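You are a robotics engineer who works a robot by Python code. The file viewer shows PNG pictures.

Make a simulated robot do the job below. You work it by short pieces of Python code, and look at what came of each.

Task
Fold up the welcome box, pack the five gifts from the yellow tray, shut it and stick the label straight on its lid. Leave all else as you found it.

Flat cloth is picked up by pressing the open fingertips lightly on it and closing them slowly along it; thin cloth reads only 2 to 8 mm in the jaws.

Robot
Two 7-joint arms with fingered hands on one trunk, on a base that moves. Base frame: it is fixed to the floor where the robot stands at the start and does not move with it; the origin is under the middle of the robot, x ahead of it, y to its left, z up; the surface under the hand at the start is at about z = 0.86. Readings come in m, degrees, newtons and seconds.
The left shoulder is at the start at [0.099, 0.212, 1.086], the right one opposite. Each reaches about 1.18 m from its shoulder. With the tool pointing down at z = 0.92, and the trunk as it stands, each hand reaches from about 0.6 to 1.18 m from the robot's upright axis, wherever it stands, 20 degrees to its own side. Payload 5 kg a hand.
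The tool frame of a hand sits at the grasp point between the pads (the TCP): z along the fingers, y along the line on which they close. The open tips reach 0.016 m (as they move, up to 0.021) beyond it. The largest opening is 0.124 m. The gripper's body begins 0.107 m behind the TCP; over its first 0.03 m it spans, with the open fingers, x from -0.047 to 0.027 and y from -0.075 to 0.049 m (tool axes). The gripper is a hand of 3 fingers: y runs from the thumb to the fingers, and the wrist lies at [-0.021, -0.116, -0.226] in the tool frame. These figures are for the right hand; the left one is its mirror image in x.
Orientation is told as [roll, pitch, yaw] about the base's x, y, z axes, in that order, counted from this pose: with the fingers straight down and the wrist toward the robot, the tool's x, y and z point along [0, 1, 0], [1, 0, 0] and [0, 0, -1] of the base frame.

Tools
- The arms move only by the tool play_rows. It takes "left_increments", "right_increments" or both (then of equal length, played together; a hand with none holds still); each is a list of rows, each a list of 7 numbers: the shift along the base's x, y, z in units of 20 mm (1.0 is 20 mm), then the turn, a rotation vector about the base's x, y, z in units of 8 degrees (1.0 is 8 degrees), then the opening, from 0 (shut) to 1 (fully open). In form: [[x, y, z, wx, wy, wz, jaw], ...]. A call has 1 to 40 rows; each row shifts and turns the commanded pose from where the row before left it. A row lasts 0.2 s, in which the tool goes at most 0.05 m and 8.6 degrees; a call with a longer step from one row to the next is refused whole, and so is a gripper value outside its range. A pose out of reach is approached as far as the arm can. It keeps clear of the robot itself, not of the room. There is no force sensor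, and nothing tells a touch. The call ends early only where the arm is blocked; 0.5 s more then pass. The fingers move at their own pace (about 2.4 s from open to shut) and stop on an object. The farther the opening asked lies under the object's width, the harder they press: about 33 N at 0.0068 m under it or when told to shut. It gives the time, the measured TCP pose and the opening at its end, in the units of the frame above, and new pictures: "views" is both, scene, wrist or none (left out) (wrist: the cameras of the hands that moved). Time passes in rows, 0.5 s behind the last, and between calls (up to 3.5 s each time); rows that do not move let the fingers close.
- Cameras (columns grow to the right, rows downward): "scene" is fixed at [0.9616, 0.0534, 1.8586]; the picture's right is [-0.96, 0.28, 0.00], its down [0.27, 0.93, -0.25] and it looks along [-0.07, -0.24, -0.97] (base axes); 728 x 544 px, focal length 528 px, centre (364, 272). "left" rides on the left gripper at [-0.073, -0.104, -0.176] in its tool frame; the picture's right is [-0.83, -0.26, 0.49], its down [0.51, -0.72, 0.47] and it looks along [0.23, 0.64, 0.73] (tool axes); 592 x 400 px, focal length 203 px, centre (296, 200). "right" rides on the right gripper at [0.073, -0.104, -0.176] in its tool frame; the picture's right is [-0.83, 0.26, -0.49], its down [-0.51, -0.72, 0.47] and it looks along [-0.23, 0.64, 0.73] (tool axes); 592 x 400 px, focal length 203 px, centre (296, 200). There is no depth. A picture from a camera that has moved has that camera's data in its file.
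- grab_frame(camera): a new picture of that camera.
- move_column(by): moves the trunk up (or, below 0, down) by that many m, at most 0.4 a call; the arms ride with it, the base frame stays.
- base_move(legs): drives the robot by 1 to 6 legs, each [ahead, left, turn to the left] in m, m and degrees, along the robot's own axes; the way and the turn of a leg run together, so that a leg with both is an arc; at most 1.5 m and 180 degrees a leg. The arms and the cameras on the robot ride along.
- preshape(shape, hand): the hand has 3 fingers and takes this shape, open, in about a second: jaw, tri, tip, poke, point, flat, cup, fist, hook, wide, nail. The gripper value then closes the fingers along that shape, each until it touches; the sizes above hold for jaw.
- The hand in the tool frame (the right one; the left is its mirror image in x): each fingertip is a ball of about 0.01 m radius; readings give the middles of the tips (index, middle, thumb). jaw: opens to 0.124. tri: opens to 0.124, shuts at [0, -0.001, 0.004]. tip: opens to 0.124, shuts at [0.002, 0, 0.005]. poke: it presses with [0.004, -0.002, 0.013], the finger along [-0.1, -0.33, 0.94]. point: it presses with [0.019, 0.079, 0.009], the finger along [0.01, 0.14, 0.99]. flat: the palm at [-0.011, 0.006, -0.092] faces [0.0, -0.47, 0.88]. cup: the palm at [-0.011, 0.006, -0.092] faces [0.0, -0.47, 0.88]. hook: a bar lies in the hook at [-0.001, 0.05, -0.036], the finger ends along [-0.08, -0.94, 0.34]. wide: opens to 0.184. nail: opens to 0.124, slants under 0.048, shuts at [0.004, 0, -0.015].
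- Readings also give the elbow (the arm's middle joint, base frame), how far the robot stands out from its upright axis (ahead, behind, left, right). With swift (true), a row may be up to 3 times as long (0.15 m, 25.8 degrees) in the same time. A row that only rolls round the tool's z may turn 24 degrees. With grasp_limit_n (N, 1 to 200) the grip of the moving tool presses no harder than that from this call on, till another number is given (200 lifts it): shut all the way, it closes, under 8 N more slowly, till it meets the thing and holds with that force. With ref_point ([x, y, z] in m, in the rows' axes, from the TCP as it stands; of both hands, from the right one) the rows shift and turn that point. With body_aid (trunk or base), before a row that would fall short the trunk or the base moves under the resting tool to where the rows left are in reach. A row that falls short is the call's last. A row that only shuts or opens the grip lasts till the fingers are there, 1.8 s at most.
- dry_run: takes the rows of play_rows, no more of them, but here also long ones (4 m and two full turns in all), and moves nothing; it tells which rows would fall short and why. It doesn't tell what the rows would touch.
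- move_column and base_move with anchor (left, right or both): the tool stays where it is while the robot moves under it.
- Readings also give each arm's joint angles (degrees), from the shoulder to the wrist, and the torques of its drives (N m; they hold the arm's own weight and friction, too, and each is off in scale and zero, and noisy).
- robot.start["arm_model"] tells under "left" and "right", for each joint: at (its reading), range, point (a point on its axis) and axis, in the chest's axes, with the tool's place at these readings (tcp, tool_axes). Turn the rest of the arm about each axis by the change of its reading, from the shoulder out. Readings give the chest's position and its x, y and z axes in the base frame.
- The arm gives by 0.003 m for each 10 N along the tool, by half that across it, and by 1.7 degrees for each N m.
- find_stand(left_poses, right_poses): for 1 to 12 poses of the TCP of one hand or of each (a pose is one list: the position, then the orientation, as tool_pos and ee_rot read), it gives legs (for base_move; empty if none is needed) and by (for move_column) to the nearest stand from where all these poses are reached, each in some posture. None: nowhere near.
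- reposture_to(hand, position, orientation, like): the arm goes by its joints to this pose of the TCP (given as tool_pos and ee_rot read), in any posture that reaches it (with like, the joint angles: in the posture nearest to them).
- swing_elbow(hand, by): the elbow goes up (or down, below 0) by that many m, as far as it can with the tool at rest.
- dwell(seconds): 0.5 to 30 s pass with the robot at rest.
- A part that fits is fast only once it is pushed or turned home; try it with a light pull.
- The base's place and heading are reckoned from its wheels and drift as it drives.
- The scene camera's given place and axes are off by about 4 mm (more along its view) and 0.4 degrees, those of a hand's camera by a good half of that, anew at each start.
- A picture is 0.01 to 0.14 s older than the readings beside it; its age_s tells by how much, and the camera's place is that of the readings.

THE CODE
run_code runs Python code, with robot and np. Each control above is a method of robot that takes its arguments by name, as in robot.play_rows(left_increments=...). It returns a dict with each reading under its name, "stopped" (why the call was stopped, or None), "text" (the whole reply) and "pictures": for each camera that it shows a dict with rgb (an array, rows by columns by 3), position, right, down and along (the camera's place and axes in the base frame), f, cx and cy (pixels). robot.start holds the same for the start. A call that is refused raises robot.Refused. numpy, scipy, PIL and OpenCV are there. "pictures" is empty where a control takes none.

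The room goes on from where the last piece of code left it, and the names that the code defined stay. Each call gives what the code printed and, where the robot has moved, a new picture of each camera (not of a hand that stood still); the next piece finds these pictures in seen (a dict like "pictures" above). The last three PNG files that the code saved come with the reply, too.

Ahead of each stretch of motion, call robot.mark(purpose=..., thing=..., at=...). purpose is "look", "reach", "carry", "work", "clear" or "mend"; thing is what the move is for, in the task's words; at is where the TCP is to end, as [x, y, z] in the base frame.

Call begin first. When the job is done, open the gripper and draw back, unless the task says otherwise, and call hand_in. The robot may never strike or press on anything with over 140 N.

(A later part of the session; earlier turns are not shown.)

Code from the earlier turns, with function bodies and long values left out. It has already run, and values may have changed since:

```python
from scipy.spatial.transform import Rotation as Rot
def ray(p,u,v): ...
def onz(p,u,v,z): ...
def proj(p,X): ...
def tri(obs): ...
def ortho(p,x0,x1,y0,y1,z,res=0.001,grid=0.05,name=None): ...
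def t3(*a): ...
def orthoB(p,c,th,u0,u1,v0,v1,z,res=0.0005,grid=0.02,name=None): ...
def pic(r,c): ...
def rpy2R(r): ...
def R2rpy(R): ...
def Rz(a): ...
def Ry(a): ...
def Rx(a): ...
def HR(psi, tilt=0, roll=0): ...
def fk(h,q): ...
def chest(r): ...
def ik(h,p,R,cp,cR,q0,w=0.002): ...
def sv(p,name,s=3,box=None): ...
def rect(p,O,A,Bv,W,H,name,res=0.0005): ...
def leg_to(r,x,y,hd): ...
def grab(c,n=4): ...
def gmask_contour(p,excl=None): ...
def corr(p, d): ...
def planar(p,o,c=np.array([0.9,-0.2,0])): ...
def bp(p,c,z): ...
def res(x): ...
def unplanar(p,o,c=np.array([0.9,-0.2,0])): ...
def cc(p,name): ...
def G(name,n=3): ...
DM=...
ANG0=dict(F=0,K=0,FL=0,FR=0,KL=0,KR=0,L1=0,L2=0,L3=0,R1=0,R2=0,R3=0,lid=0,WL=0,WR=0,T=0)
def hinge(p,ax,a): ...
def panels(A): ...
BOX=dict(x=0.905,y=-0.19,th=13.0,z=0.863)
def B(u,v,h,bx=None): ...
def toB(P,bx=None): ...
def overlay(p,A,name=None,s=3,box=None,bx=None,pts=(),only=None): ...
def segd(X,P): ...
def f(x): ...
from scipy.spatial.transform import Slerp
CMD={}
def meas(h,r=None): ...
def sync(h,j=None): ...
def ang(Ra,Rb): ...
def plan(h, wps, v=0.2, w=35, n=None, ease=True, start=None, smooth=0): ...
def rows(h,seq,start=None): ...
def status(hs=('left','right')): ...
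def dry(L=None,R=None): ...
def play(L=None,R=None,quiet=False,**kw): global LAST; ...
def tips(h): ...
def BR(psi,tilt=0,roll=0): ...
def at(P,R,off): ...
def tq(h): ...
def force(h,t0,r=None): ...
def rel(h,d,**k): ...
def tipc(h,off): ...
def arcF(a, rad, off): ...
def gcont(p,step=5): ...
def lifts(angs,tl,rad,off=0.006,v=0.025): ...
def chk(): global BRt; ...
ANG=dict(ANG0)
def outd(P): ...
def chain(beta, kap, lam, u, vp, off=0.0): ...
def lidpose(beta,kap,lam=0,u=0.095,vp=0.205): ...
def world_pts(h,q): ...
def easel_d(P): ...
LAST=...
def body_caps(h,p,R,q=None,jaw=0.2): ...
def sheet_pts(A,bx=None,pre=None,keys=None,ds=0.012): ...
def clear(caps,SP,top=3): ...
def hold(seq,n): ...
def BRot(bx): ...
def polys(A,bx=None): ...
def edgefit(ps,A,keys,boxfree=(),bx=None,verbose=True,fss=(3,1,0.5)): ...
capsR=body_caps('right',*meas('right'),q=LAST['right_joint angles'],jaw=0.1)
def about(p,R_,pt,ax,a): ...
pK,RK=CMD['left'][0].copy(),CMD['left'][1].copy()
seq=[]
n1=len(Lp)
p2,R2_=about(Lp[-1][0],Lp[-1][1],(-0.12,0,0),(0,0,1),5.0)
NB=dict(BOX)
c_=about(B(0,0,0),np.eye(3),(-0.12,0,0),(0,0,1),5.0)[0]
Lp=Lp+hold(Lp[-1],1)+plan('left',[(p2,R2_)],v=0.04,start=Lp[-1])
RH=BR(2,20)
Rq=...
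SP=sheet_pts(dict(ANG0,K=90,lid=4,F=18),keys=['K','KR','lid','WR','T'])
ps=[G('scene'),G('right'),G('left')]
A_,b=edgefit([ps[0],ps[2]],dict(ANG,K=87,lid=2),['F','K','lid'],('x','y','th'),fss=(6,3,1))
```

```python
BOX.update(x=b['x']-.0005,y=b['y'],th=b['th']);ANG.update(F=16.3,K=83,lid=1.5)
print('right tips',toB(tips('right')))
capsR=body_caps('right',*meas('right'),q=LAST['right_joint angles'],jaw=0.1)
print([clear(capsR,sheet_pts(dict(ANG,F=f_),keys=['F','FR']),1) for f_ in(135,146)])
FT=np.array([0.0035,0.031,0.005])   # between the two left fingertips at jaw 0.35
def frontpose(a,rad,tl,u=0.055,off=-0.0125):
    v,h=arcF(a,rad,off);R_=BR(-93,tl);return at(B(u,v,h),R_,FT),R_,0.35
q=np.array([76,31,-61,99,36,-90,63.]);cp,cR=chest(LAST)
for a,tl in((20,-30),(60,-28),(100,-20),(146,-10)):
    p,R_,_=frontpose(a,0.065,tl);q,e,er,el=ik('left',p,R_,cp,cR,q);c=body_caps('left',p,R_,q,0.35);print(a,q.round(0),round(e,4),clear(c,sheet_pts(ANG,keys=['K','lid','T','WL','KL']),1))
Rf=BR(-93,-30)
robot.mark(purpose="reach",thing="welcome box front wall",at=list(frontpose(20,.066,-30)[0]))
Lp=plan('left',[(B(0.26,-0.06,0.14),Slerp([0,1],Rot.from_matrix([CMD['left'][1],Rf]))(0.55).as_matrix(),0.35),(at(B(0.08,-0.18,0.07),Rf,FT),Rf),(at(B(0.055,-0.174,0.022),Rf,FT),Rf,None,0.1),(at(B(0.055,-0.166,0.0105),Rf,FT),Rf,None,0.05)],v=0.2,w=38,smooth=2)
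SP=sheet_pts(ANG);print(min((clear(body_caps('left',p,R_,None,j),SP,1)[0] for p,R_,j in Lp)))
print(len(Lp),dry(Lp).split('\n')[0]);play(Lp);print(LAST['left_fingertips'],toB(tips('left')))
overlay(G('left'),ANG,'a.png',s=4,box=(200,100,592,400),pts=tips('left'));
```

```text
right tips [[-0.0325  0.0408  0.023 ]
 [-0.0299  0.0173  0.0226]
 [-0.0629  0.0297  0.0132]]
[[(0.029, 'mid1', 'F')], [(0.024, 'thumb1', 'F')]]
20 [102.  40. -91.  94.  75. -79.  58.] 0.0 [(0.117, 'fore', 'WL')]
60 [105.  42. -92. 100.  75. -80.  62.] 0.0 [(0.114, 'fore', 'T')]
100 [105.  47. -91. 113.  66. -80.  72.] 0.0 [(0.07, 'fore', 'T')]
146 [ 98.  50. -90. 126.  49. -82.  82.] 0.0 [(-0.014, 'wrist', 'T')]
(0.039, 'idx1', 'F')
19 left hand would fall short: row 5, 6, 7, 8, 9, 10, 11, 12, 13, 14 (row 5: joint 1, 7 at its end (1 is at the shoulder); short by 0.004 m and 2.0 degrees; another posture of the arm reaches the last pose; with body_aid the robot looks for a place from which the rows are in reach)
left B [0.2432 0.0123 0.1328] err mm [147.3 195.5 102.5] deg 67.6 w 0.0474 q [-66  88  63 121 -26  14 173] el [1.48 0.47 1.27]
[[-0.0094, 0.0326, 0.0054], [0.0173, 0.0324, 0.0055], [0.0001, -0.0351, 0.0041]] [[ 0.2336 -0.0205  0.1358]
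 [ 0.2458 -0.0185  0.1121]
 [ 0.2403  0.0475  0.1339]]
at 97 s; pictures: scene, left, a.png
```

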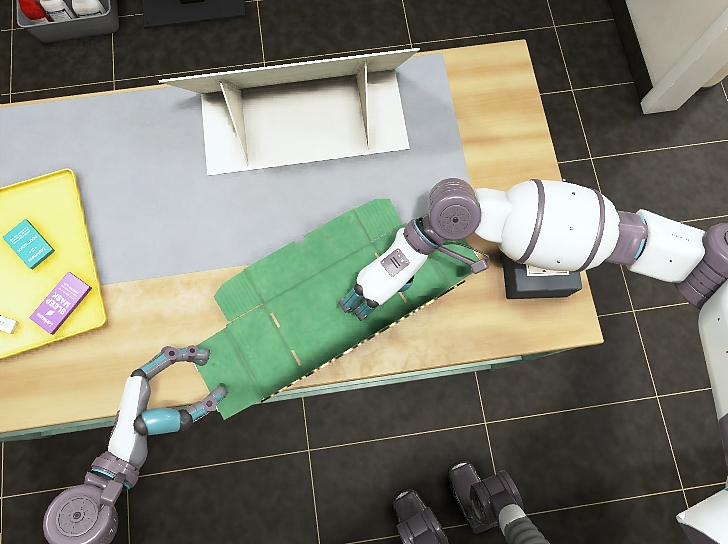

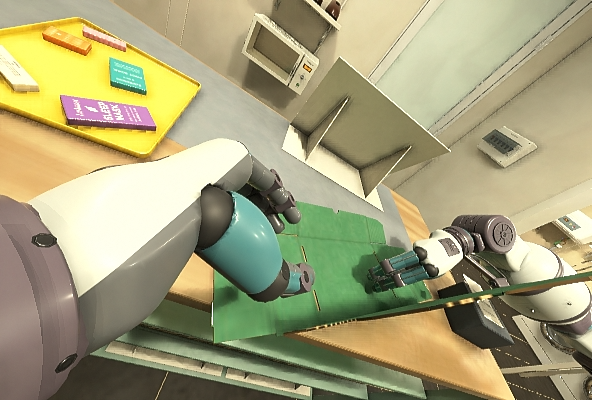

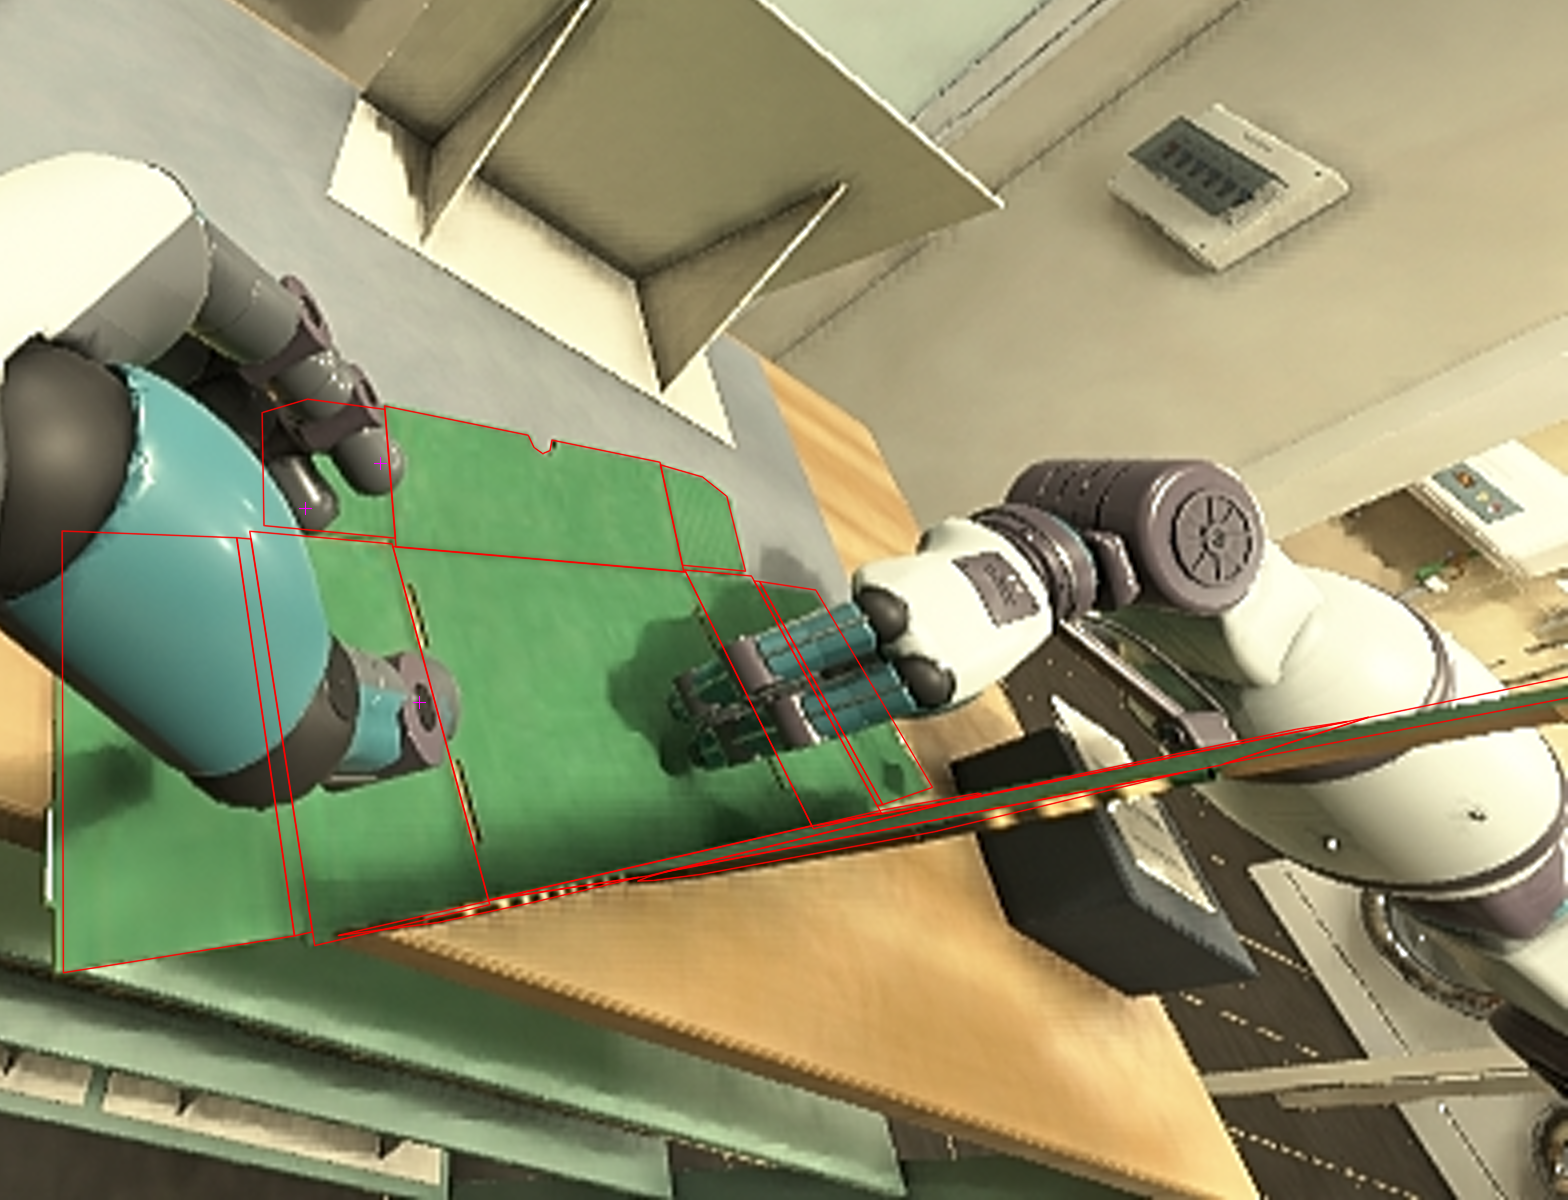

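```python
print(LAST['text'][-400:])
sync('left',0.35)
_play=play
def play(L=None,R=None,force_=False,**kw):
    t=dry(L,R).split('\n')[0]
    if not t.startswith('every row') and not force_: raise RuntimeError(t)
    return _play(L,R,**kw)
q1=np.array(LAST['left_joint angles']);cp,cR=chest(LAST)
def jpath(h,q1,q2,SP,jaw=0.35,n=13):
    o=[]
    for t in np.linspace(0,1,n):
        q=q1+(q2-q1)*t;p,R_,pts=world_pts(h,q);c=body_caps(h,p,R_,q,jaw)
        o.append((round(t,2),toB(p).round(2),clear(c,SP,1)[0],round(min(min(a[2],b_[2])-r_ for a,b_,r_ in c.values())-0.86,3),round(min(easel_d((a+b_)/2)-r_ for a,b_,r_ in c.values()),2)))
    return o
for pe,Re,q0 in[(B(0.16,-0.15,0.12),BR(-100,-20),[95,45,-85,100,70,-75,60]),(B(0.24,-0.06,0.13),Slerp([0,1],Rot.from_matrix([CMD['left'][1],Rf]))(0.4).as_matrix(),[70,65,-75,115,95,-30,60])]:
    q2,e,er,el=ik('left',pe,Re,cp,cR,q0,w=0.0005);print(q2.round(0),e,el)
    for x_ in jpath('left',q1,q2,SP): print(x_)
```

```text
s: [20.58, 10.89, 8.88, 1.81, -1.54, -1.03, 0.04]
right_elbow: [0.3333, 0.0194, 1.0521]
left joints allow a turn about the tool's z of: [0.0, 0.0]
trunk travel left (down, up): [-0.474, 0.089]
robot x, y, heading: [0.787, 0.4442, -81.7]
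stands out: [0.7, 0.26, 0.77, 0.6]
chest position: [0.7923, 0.4069, 1.2917]
chest axes: [[0.1339, -0.911, -0.39], [0.9894, 0.1454, 0.0], [0.0567, -0.3858, 0.9208]]
[104.  52. -84. 100.  73. -78.  45.] 7.950304293796629e-08 [1.4016 0.154  1.2393]
(np.float64(0.0), array([0.24, 0.01, 0.13]), (0.088, 'thumb1', 'WL'), np.float64(0.12), np.float64(0.43))
(np.float64(0.08), array([ 0.3 , -0.03,  0.15]), (0.145, 'thumb1', 'WL'), np.float64(0.142), np.float64(0.44))
(np.float64(0.17), array([ 0.35, -0.07,  0.15]), (0.167, 'thumb1', 'L3'), np.float64(0.15), np.float64(0.46))
(np.float64(0.25), array([ 0.39, -0.1 ,  0.14]), (0.177, 'thumb1', 'L3'), np.float64(0.14), np.float64(0.48))
(np.float64(0.33), array([ 0.42, -0.12,  0.12]), (0.174, 'thumb1', 'L3'), np.float64(0.12), np.float64(0.49))
(np.float64(0.42), array([ 0.42, -0.14,  0.09]), (0.155, 'thumb1', 'L3'), np.float64(0.095), np.float64(0.49))
(np.float64(0.5), array([ 0.4 , -0.16,  0.06]), (0.123, 'thumb1', 'L3'), np.float64(0.068), np.float64(0.46))
(np.float64(0.58), array([ 0.35, -0.17,  0.04]), (0.087, 'thumb1', 'L3'), np.float64(0.046), np.float64(0.42))
(np.float64(0.67), array([ 0.29, -0.18,  0.03]), (0.069, 'thumb1', 'L3'), np.float64(0.036), np.float64(0.37))
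(np.float64(0.75), array([ 0.24, -0.18,  0.03]), (0.054, 'thumb1', 'FL'), np.float64(0.041), np.float64(0.31))
(np.float64(0.83), array([ 0.19, -0.18,  0.05]), (0.059, 'thumb1', 'FL'), np.float64(0.058), np.float64(0.26))
(np.float64(0.92), array([ 0.16, -0.16,  0.08]), (0.091, 'thumb1', 'FL'), np.float64(0.086), np.float64(0.24))
(np.float64(1.0), array([ 0.16, -0.15,  0.12]), (0.115, 'idx1', 'F'), np.float64(0.125), np.float64(0.22))
[ 55.  73. -36. 112.  91. -54.  45.] 7.40892358330572e-08 [1.4678 0.3781 1.1666]
(np.float64(0.0), array([0.24, 0.01, 0.13]), (0.088, 'thumb1', 'WL'), np.float64(0.12), np.float64(0.43))
(np.float64(0.08), array([ 0.27, -0.02,  0.15]), (0.12, 'thumb1', 'WL'), np.float64(0.146), np.float64(0.42))
(np.float64(0.17), array([ 0.3 , -0.05,  0.17]), (0.154, 'thumb1', 'WL'), np.float64(0.164), np.float64(0.42))
(np.float64(0.25), array([ 0.33, -0.08,  0.17]), (0.18, 'thumb1', 'L3'), np.float64(0.173), np.float64(0.43))
(np.float64(0.33), array([ 0.35, -0.1 ,  0.17]), (0.186, 'thumb1', 'L3'), np.float64(0.173), np.float64(0.44))
(np.float64(0.42), array([ 0.37, -0.11,  0.17]), (0.187, 'thumb1', 'L3'), np.float64(0.167), np.float64(0.44))
(np.float64(0.5), array([ 0.38, -0.12,  0.15]), (0.183, 'thumb1', 'L3'), np.float64(0.158), np.float64(0.45))
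(np.float64(0.58), array([ 0.38, -0.12,  0.14]), (0.172, 'thumb1', 'L3'), np.float64(0.143), np.float64(0.44))
(np.float64(0.67), array([ 0.36, -0.12,  0.13]), (0.158, 'thumb1', 'L3'), np.float64(0.128), np.float64(0.43))
(np.float64(0.75), array([ 0.34, -0.11,  0.11]), (0.144, 'thumb1', 'L3'), np.float64(0.117), np.float64(0.41))
(np.float64(0.83), array([ 0.31, -0.1 ,  0.11]), (0.136, 'thumb1', 'L3'), np.float64(0.111), np.float64(0.39))
(np.float64(0.92), array([ 0.27, -0.08,  0.12]), (0.128, 'mid1', 'L3'), np.float64(0.113), np.float64(0.37))
(np.float64(1.0), array([ 0.24, -0.06,  0.13]), (0.127, 'mid1', 'FL'), np.float64(0.124), np.float64(0.35))
at 97 s; pictures: none, as the robot has not moved
```

```python
robot.mark(purpose="reach",thing="welcome box front wall",at=list(frontpose(20,.066,-30)[0]))
pe,Re=B(0.2,-0.11,0.16),Slerp([0,1],Rot.from_matrix([CMD['left'][1],Rf]))(0.65).as_matrix()
q2,e,er,el=ik('left',pe,Re,cp,cR,[70,50,-50,105,85,-70,50],w=0.0003);print(q2.round(0),e,el)
jp=jpath('left',q1,q2,SP);print(min(x_[2] for x_ in jp),min(x_[3] for x_ in jp))
assert min(x_[3] for x_ in jp)>0.07
LAST=robot.reposture_to(hand='left',position=list(map(float,pe)),orientation=list(map(float,R2rpy(Re))),like=list(map(float,q2)));print(LAST['stopped'])
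CMD['left'][:2]=[pe,Re];status()
Lp=plan('left',[(at(B(0.08,-0.18,0.07),Rf,FT),Rf),(at(B(0.055,-0.174,0.022),Rf,FT),Rf,None,0.1),(at(B(0.055,-0.166,0.0105),Rf,FT),Rf,None,0.05)],v=0.18,w=38,smooth=2)
play(Lp);print(LAST['left_fingertips'],toB(tips('left')))
overlay(G('left'),ANG,'a.png',s=4,box=(200,100,592,400),pts=tips('left'));
```

```text
[ 94.  65. -70. 105.  87. -70.  49.] 2.0406371133477738e-08 [1.4505 0.2554 1.2185]
(0.088, 'thumb1', 'WL') 0.101
None
left B [ 0.2002 -0.1106  0.1617] err mm [ 0.4 -0.6  1.7] deg 0.3 w 0.0474 q [ 92  64 -67 105  86 -71  49] el [1.45 0.25 1.21]
right B [-0.0489  0.0299  0.0225] err mm [-0.7  0.5 10. ] deg 0.2 w 0.0129 q [ 73  42 -66 105 107 -56 -59] el [0.33 0.02 1.05]
left B [ 0.0532 -0.1425  0.0307] err mm [ 0.6 -0.9  0.4] deg 0.2 w 0.0444 q [ 94  38 -79  90  70 -85  54] el [1.32 0.08 1.16]
[[-0.0092, 0.031, 0.0049], [0.0167, 0.032, 0.0048], [0.0001, -0.0313, 0.0025]] [[ 0.0427 -0.1665  0.0111]
 [ 0.0685 -0.1687  0.0106]
 [ 0.0547 -0.1141  0.0441]]
at 109 s; pictures: scene, left, a.png
```

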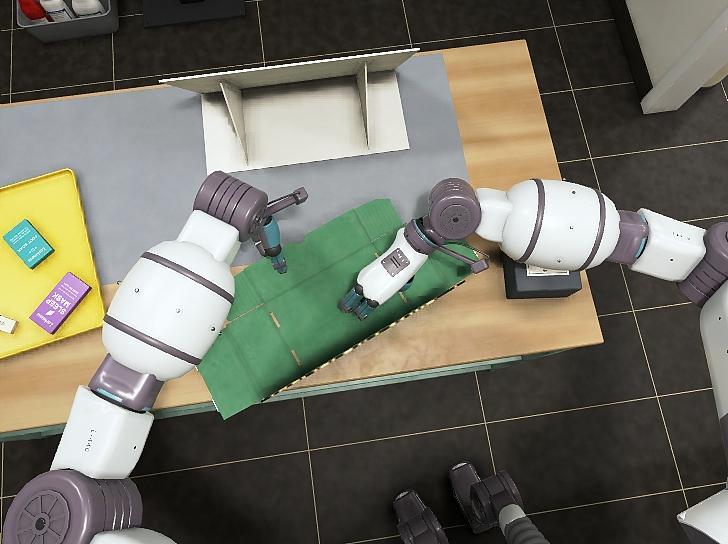

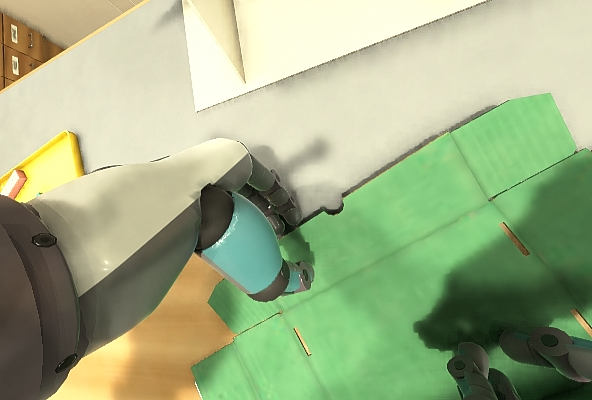

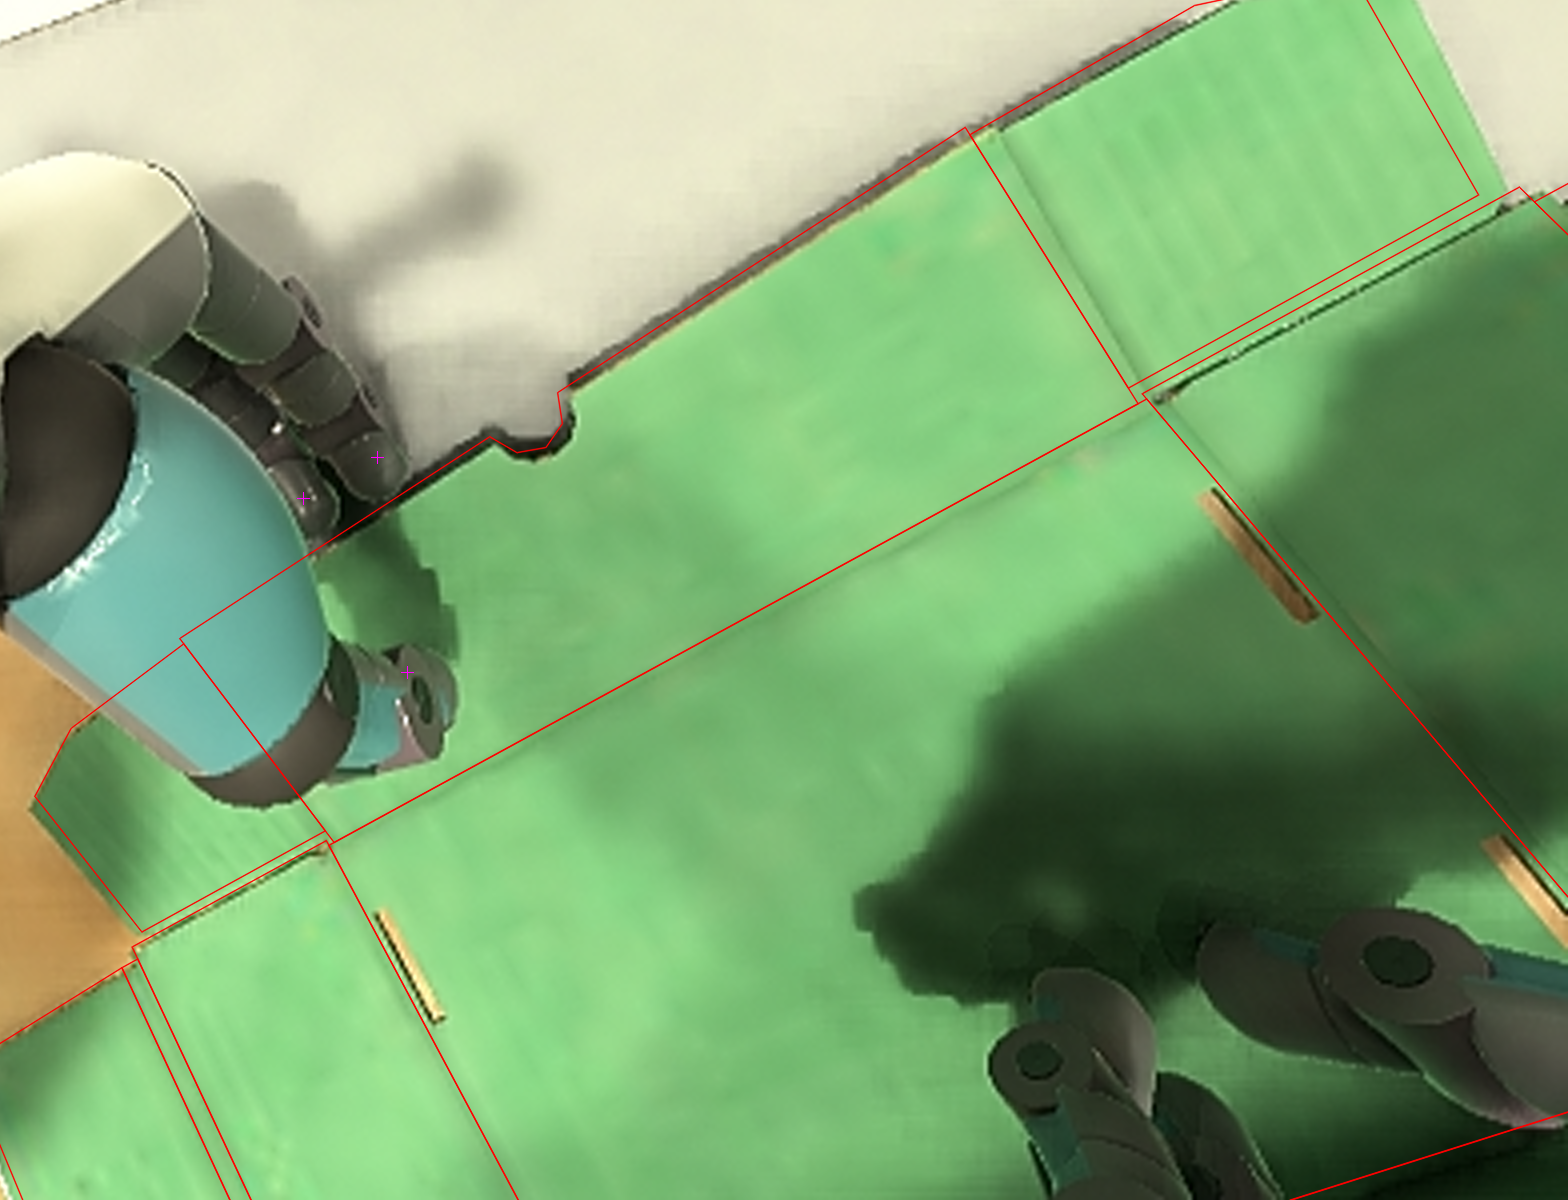

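```python
def capdist(c1,c2):
    o=[]
    for n1,(a,b_,r1) in c1.items():
        X=np.linspace(a,b_,7)
        for n2,(c,d_,r2) in c2.items():
            d=d_-c;t=np.clip((X-c)@d/(d@d+1e-12),0,1);o.append((round(float(np.linalg.norm(X-c-t[:,None]*d,axis=1).min()-r1-r2),3),n1,n2))
    return min(o)
q=np.array(LAST['left_joint angles']);SPl=sheet_pts(ANG,keys=['K','lid','T','WL','KL'])
for a in(60,100,125,147):
    p,R_,_=frontpose(a,0.064,-30);q,e,er,el=ik('left',p,R_,cp,cR,q,w=0.0003);c=body_caps('left',p,R_,q,0.35);print(a,q.round(0),clear(c,SPl,1),capdist(c,capsR))
robot.mark(purpose="work",thing="welcome box front wall",at=list(frontpose(147,.064,-30)[0]))
Lp=plan('left',[(at(B(0.055,-0.153,0.0095),Rf,FT),Rf,None,0.03)]+[frontpose(a,0.065,-30) for a in(21,30,40,50,60,70)],v=0.05)
play(Lp)
pl=G('left');overlay(pl,dict(ANG,F=70),'a.png',s=4,box=(200,100,592,400),pts=tips('left'));
```

```text
60 [106.  42. -92.  99.  77. -81.  61.] [(0.119, 'fore', 'T')] (0.101, 'thumb1', 'mid1')
100 [108.  44. -93. 106.  78. -82.  66.] [(0.098, 'fore', 'T')] (0.081, 'thumb1', 'hand')
125 [107.  45. -94. 110.  77. -82.  69.] [(0.08, 'fore', 'T')] (0.07, 'thumb1', 'hand')
147 [105.  46. -94. 113.  75. -81.  71.] [(0.061, 'thumb1', 'lid')] (0.063, 'thumb1', 'mid1')
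left B [ 0.0541 -0.088   0.0761] err mm [ 1.3  0.3 -0.5] deg 0.2 w 0.0442 q [ 96  42 -78 100  72 -89  60] el [1.35 0.1  1.18]
at 112 s; pictures: scene, left, a.png
```

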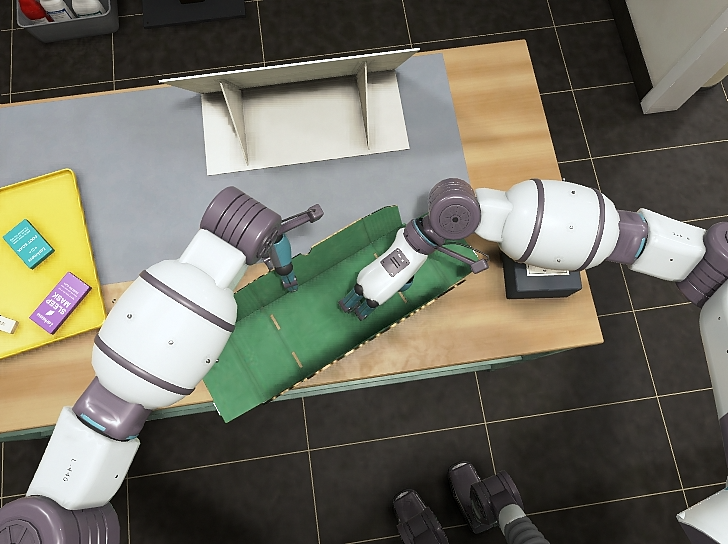

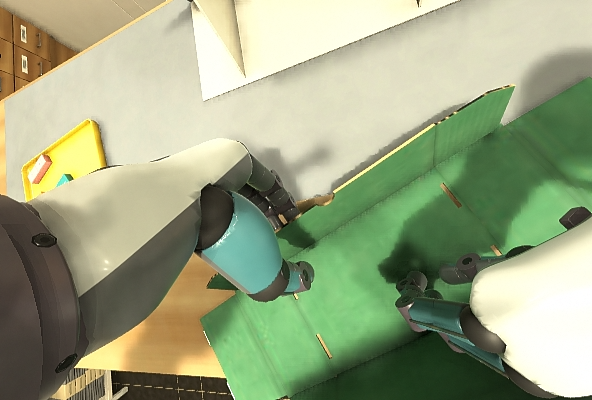

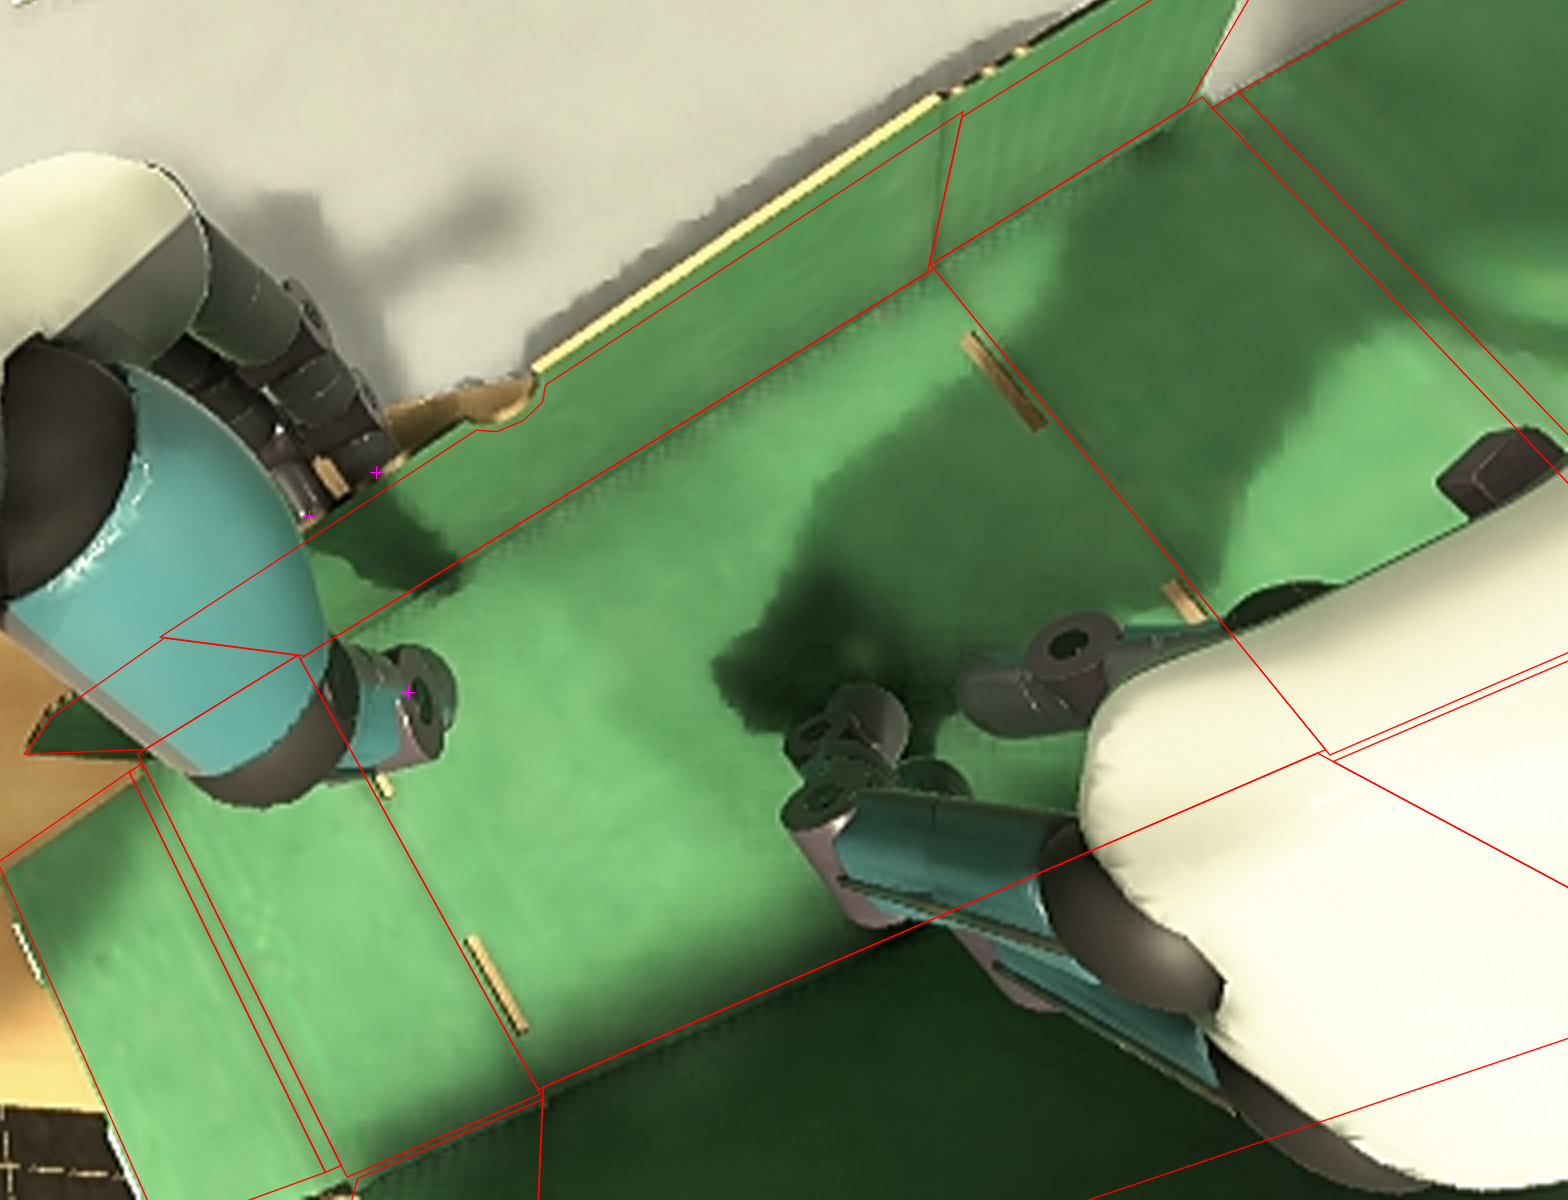

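```python
A_,b=edgefit([G('scene'),pl],dict(ANG,F=66),['F'],('x','y','th'),fss=(4,2,1));BOX.update(x=b['x'],y=b['y'],th=b['th'])
print(toB(tips('left')))
Lp=plan('left',[frontpose(a,0.064,-30) for a in(80,92,104,116,128,138,148)],v=0.06)
play(Lp)
pl=G('left');psc=G('scene');A_,b=edgefit([psc,pl],dict(ANG,F=145),['F'],('x','y','th'),fss=(4,2,1))
overlay(pl,A_,'a.png',s=4,box=(200,100,592,400),pts=tips('left'),bx=b);
```

```text
{'F': 66.4} {'x': 0.9407, 'y': -0.1358, 'th': 14.6934, 'z': 0.863, 'rx': 0.0, 'ry': 0.0} inl 0.31
[[ 0.0412 -0.1146  0.056 ]
 [ 0.0658 -0.1148  0.0561]
 [ 0.0537 -0.0618  0.0895]]
left B [ 0.0521 -0.0109  0.0698] err mm [ 0.5 -4.6  5.5] deg 1.3 w 0.045 q [ 94  46 -79 114  69 -90  70] el [1.37 0.13 1.17]
{'F': 137.4} {'x': 0.9411, 'y': -0.1329, 'th': 15.566, 'z': 0.863, 'rx': 0.0, 'ry': 0.0} inl 0.26
at 114 s; pictures: scene, left, a.png
```

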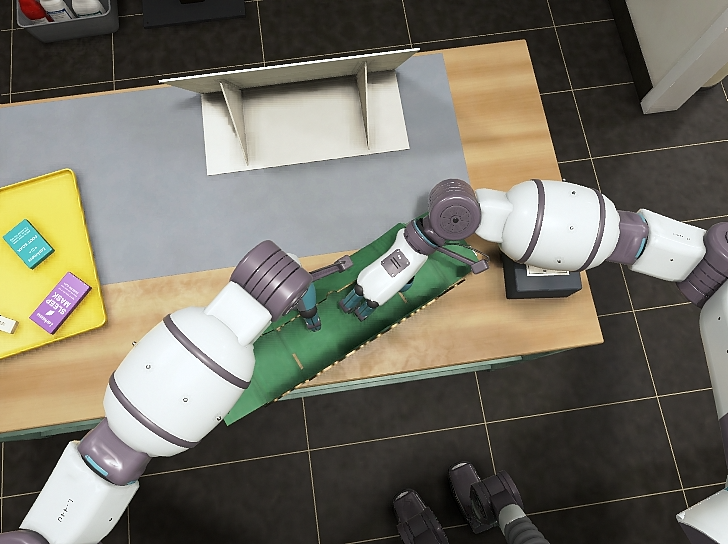

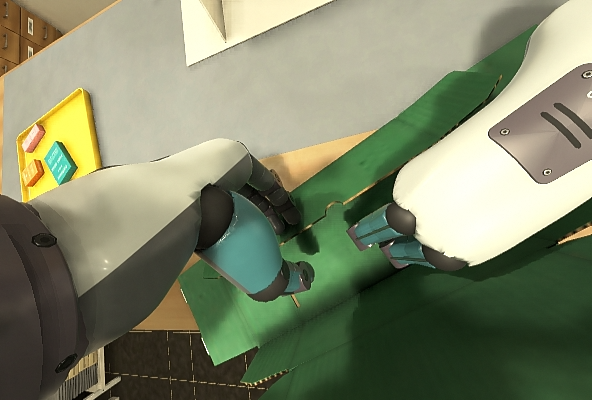

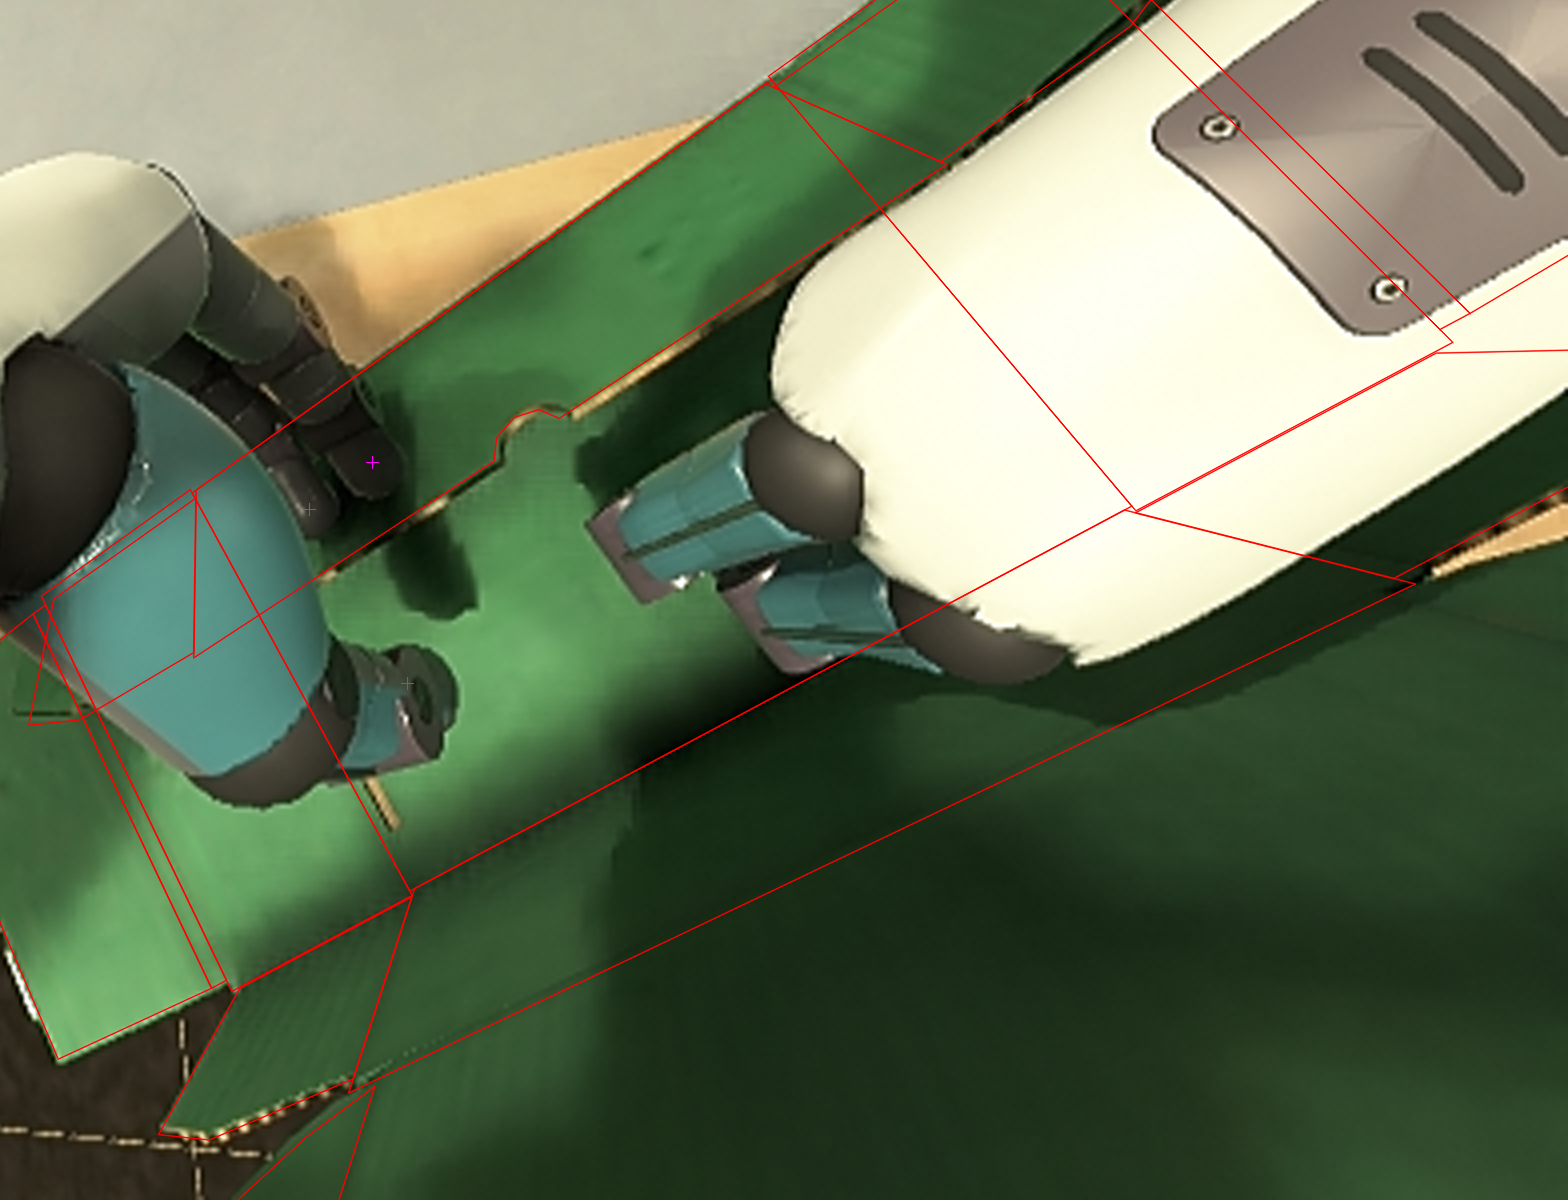

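```python
BOX.update(x=b['x'],y=b['y'],th=b['th']);ANG.update(F=84)
def balls(h,jaw):
    m=-1 if h=='left' else 1;g=0.0095+0.062*jaw
    return [(np.array([m*.0085,g,.005]),.0095),(np.array([-m*.0155,g,.005]),.0095),(np.array([0,-g-.001,.0035]),.0115)]
def push_pose(h,A,panel,uv,R_,jaw=0.03,gap=0.0,ref=None,use=(0,1,2),bx=None):
    # TCP such that the fingertips touch the outer face of a panel at flat point uv
    bx=bx or BOX;T=panels(A)[panel][0];Q=Rz(bx['th'])
    P=B(*(T@np.array([uv[0],uv[1],-0.003,1]))[:3],bx=bx);n=-Q@T[:3,2]
    bl=balls(h,jaw);rf=(bl[0][0]+bl[1][0])/2 if ref is None else np.array(ref)
    d=max(bl[i][1]-(R_@(bl[i][0]-rf))@n for i in use)
    return P+n*(d+gap)-R_@rf,R_,jaw
RE=BR(180,42)
def earpose(h,ear,a,rad=0.054,hh=0.045,gap=0,R_=None):
    s=1 if ear[1]=='L' else -1;sv_=-1 if ear[0]=='F' else 1
    return push_pose(h,dict(ANG,**{ear:a}),ear,(s*(DM['ea']+rad),sv_*(DM['b']+hh)),RE if R_ is None else R_,gap=gap)
robot.mark(purpose="reach",thing="welcome box front left ear",at=list(earpose('left','FL',0,gap=.015)[0]))
pe=earpose('left','FL',0,gap=.02)
Rm=Slerp([0,1],Rot.from_matrix([Rf,RE]))
Lp=plan('left',[frontpose(a,0.064,-30) for a in(130,110,90,72)]+[(B(0.12,-0.15,0.085),Rm(0.35).as_matrix(),0.1),(pe[0]+Rz(BOX['th'])@[0,-0.015,0.005],Rm(0.9).as_matrix(),0.03),pe],v=0.11,w=36,smooth=1)
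SP=sheet_pts(ANG);print(min((clear(body_caps('left',p,R_,None,j),SP,1)[0] for p,R_,j in Lp[8:])),len(Lp))
play(Lp)
pl=G('left');psc=G('scene');A_,b=edgefit([psc,pl],ANG,['F','K','lid'],('x','y','th'),fss=(4,2,1))
overlay(pl,A_,'a.png',s=3,pts=tips('left'),bx=b);overlay(psc,A_,'b.png',s=4,box=(160,160,540,450),bx=b);
```

```text
(0.021, 'idx1', 'FL') 21
left B [ 0.1846 -0.1239  0.0366] err mm [-0.7 -0.2  0.4] deg 0.1 w 0.006 q [ 58  54 -42  80 142 -68 -92] el [1.4  0.28 1.05]
{'F': 93.8, 'K': 84.1, 'lid': -0.5} {'x': 0.9407, 'y': -0.1338, 'th': 15.5849, 'z': 0.863, 'rx': 0.0, 'ry': 0.0} inl 0.57
at 119 s; pictures: scene, left, a.png, b.png
```

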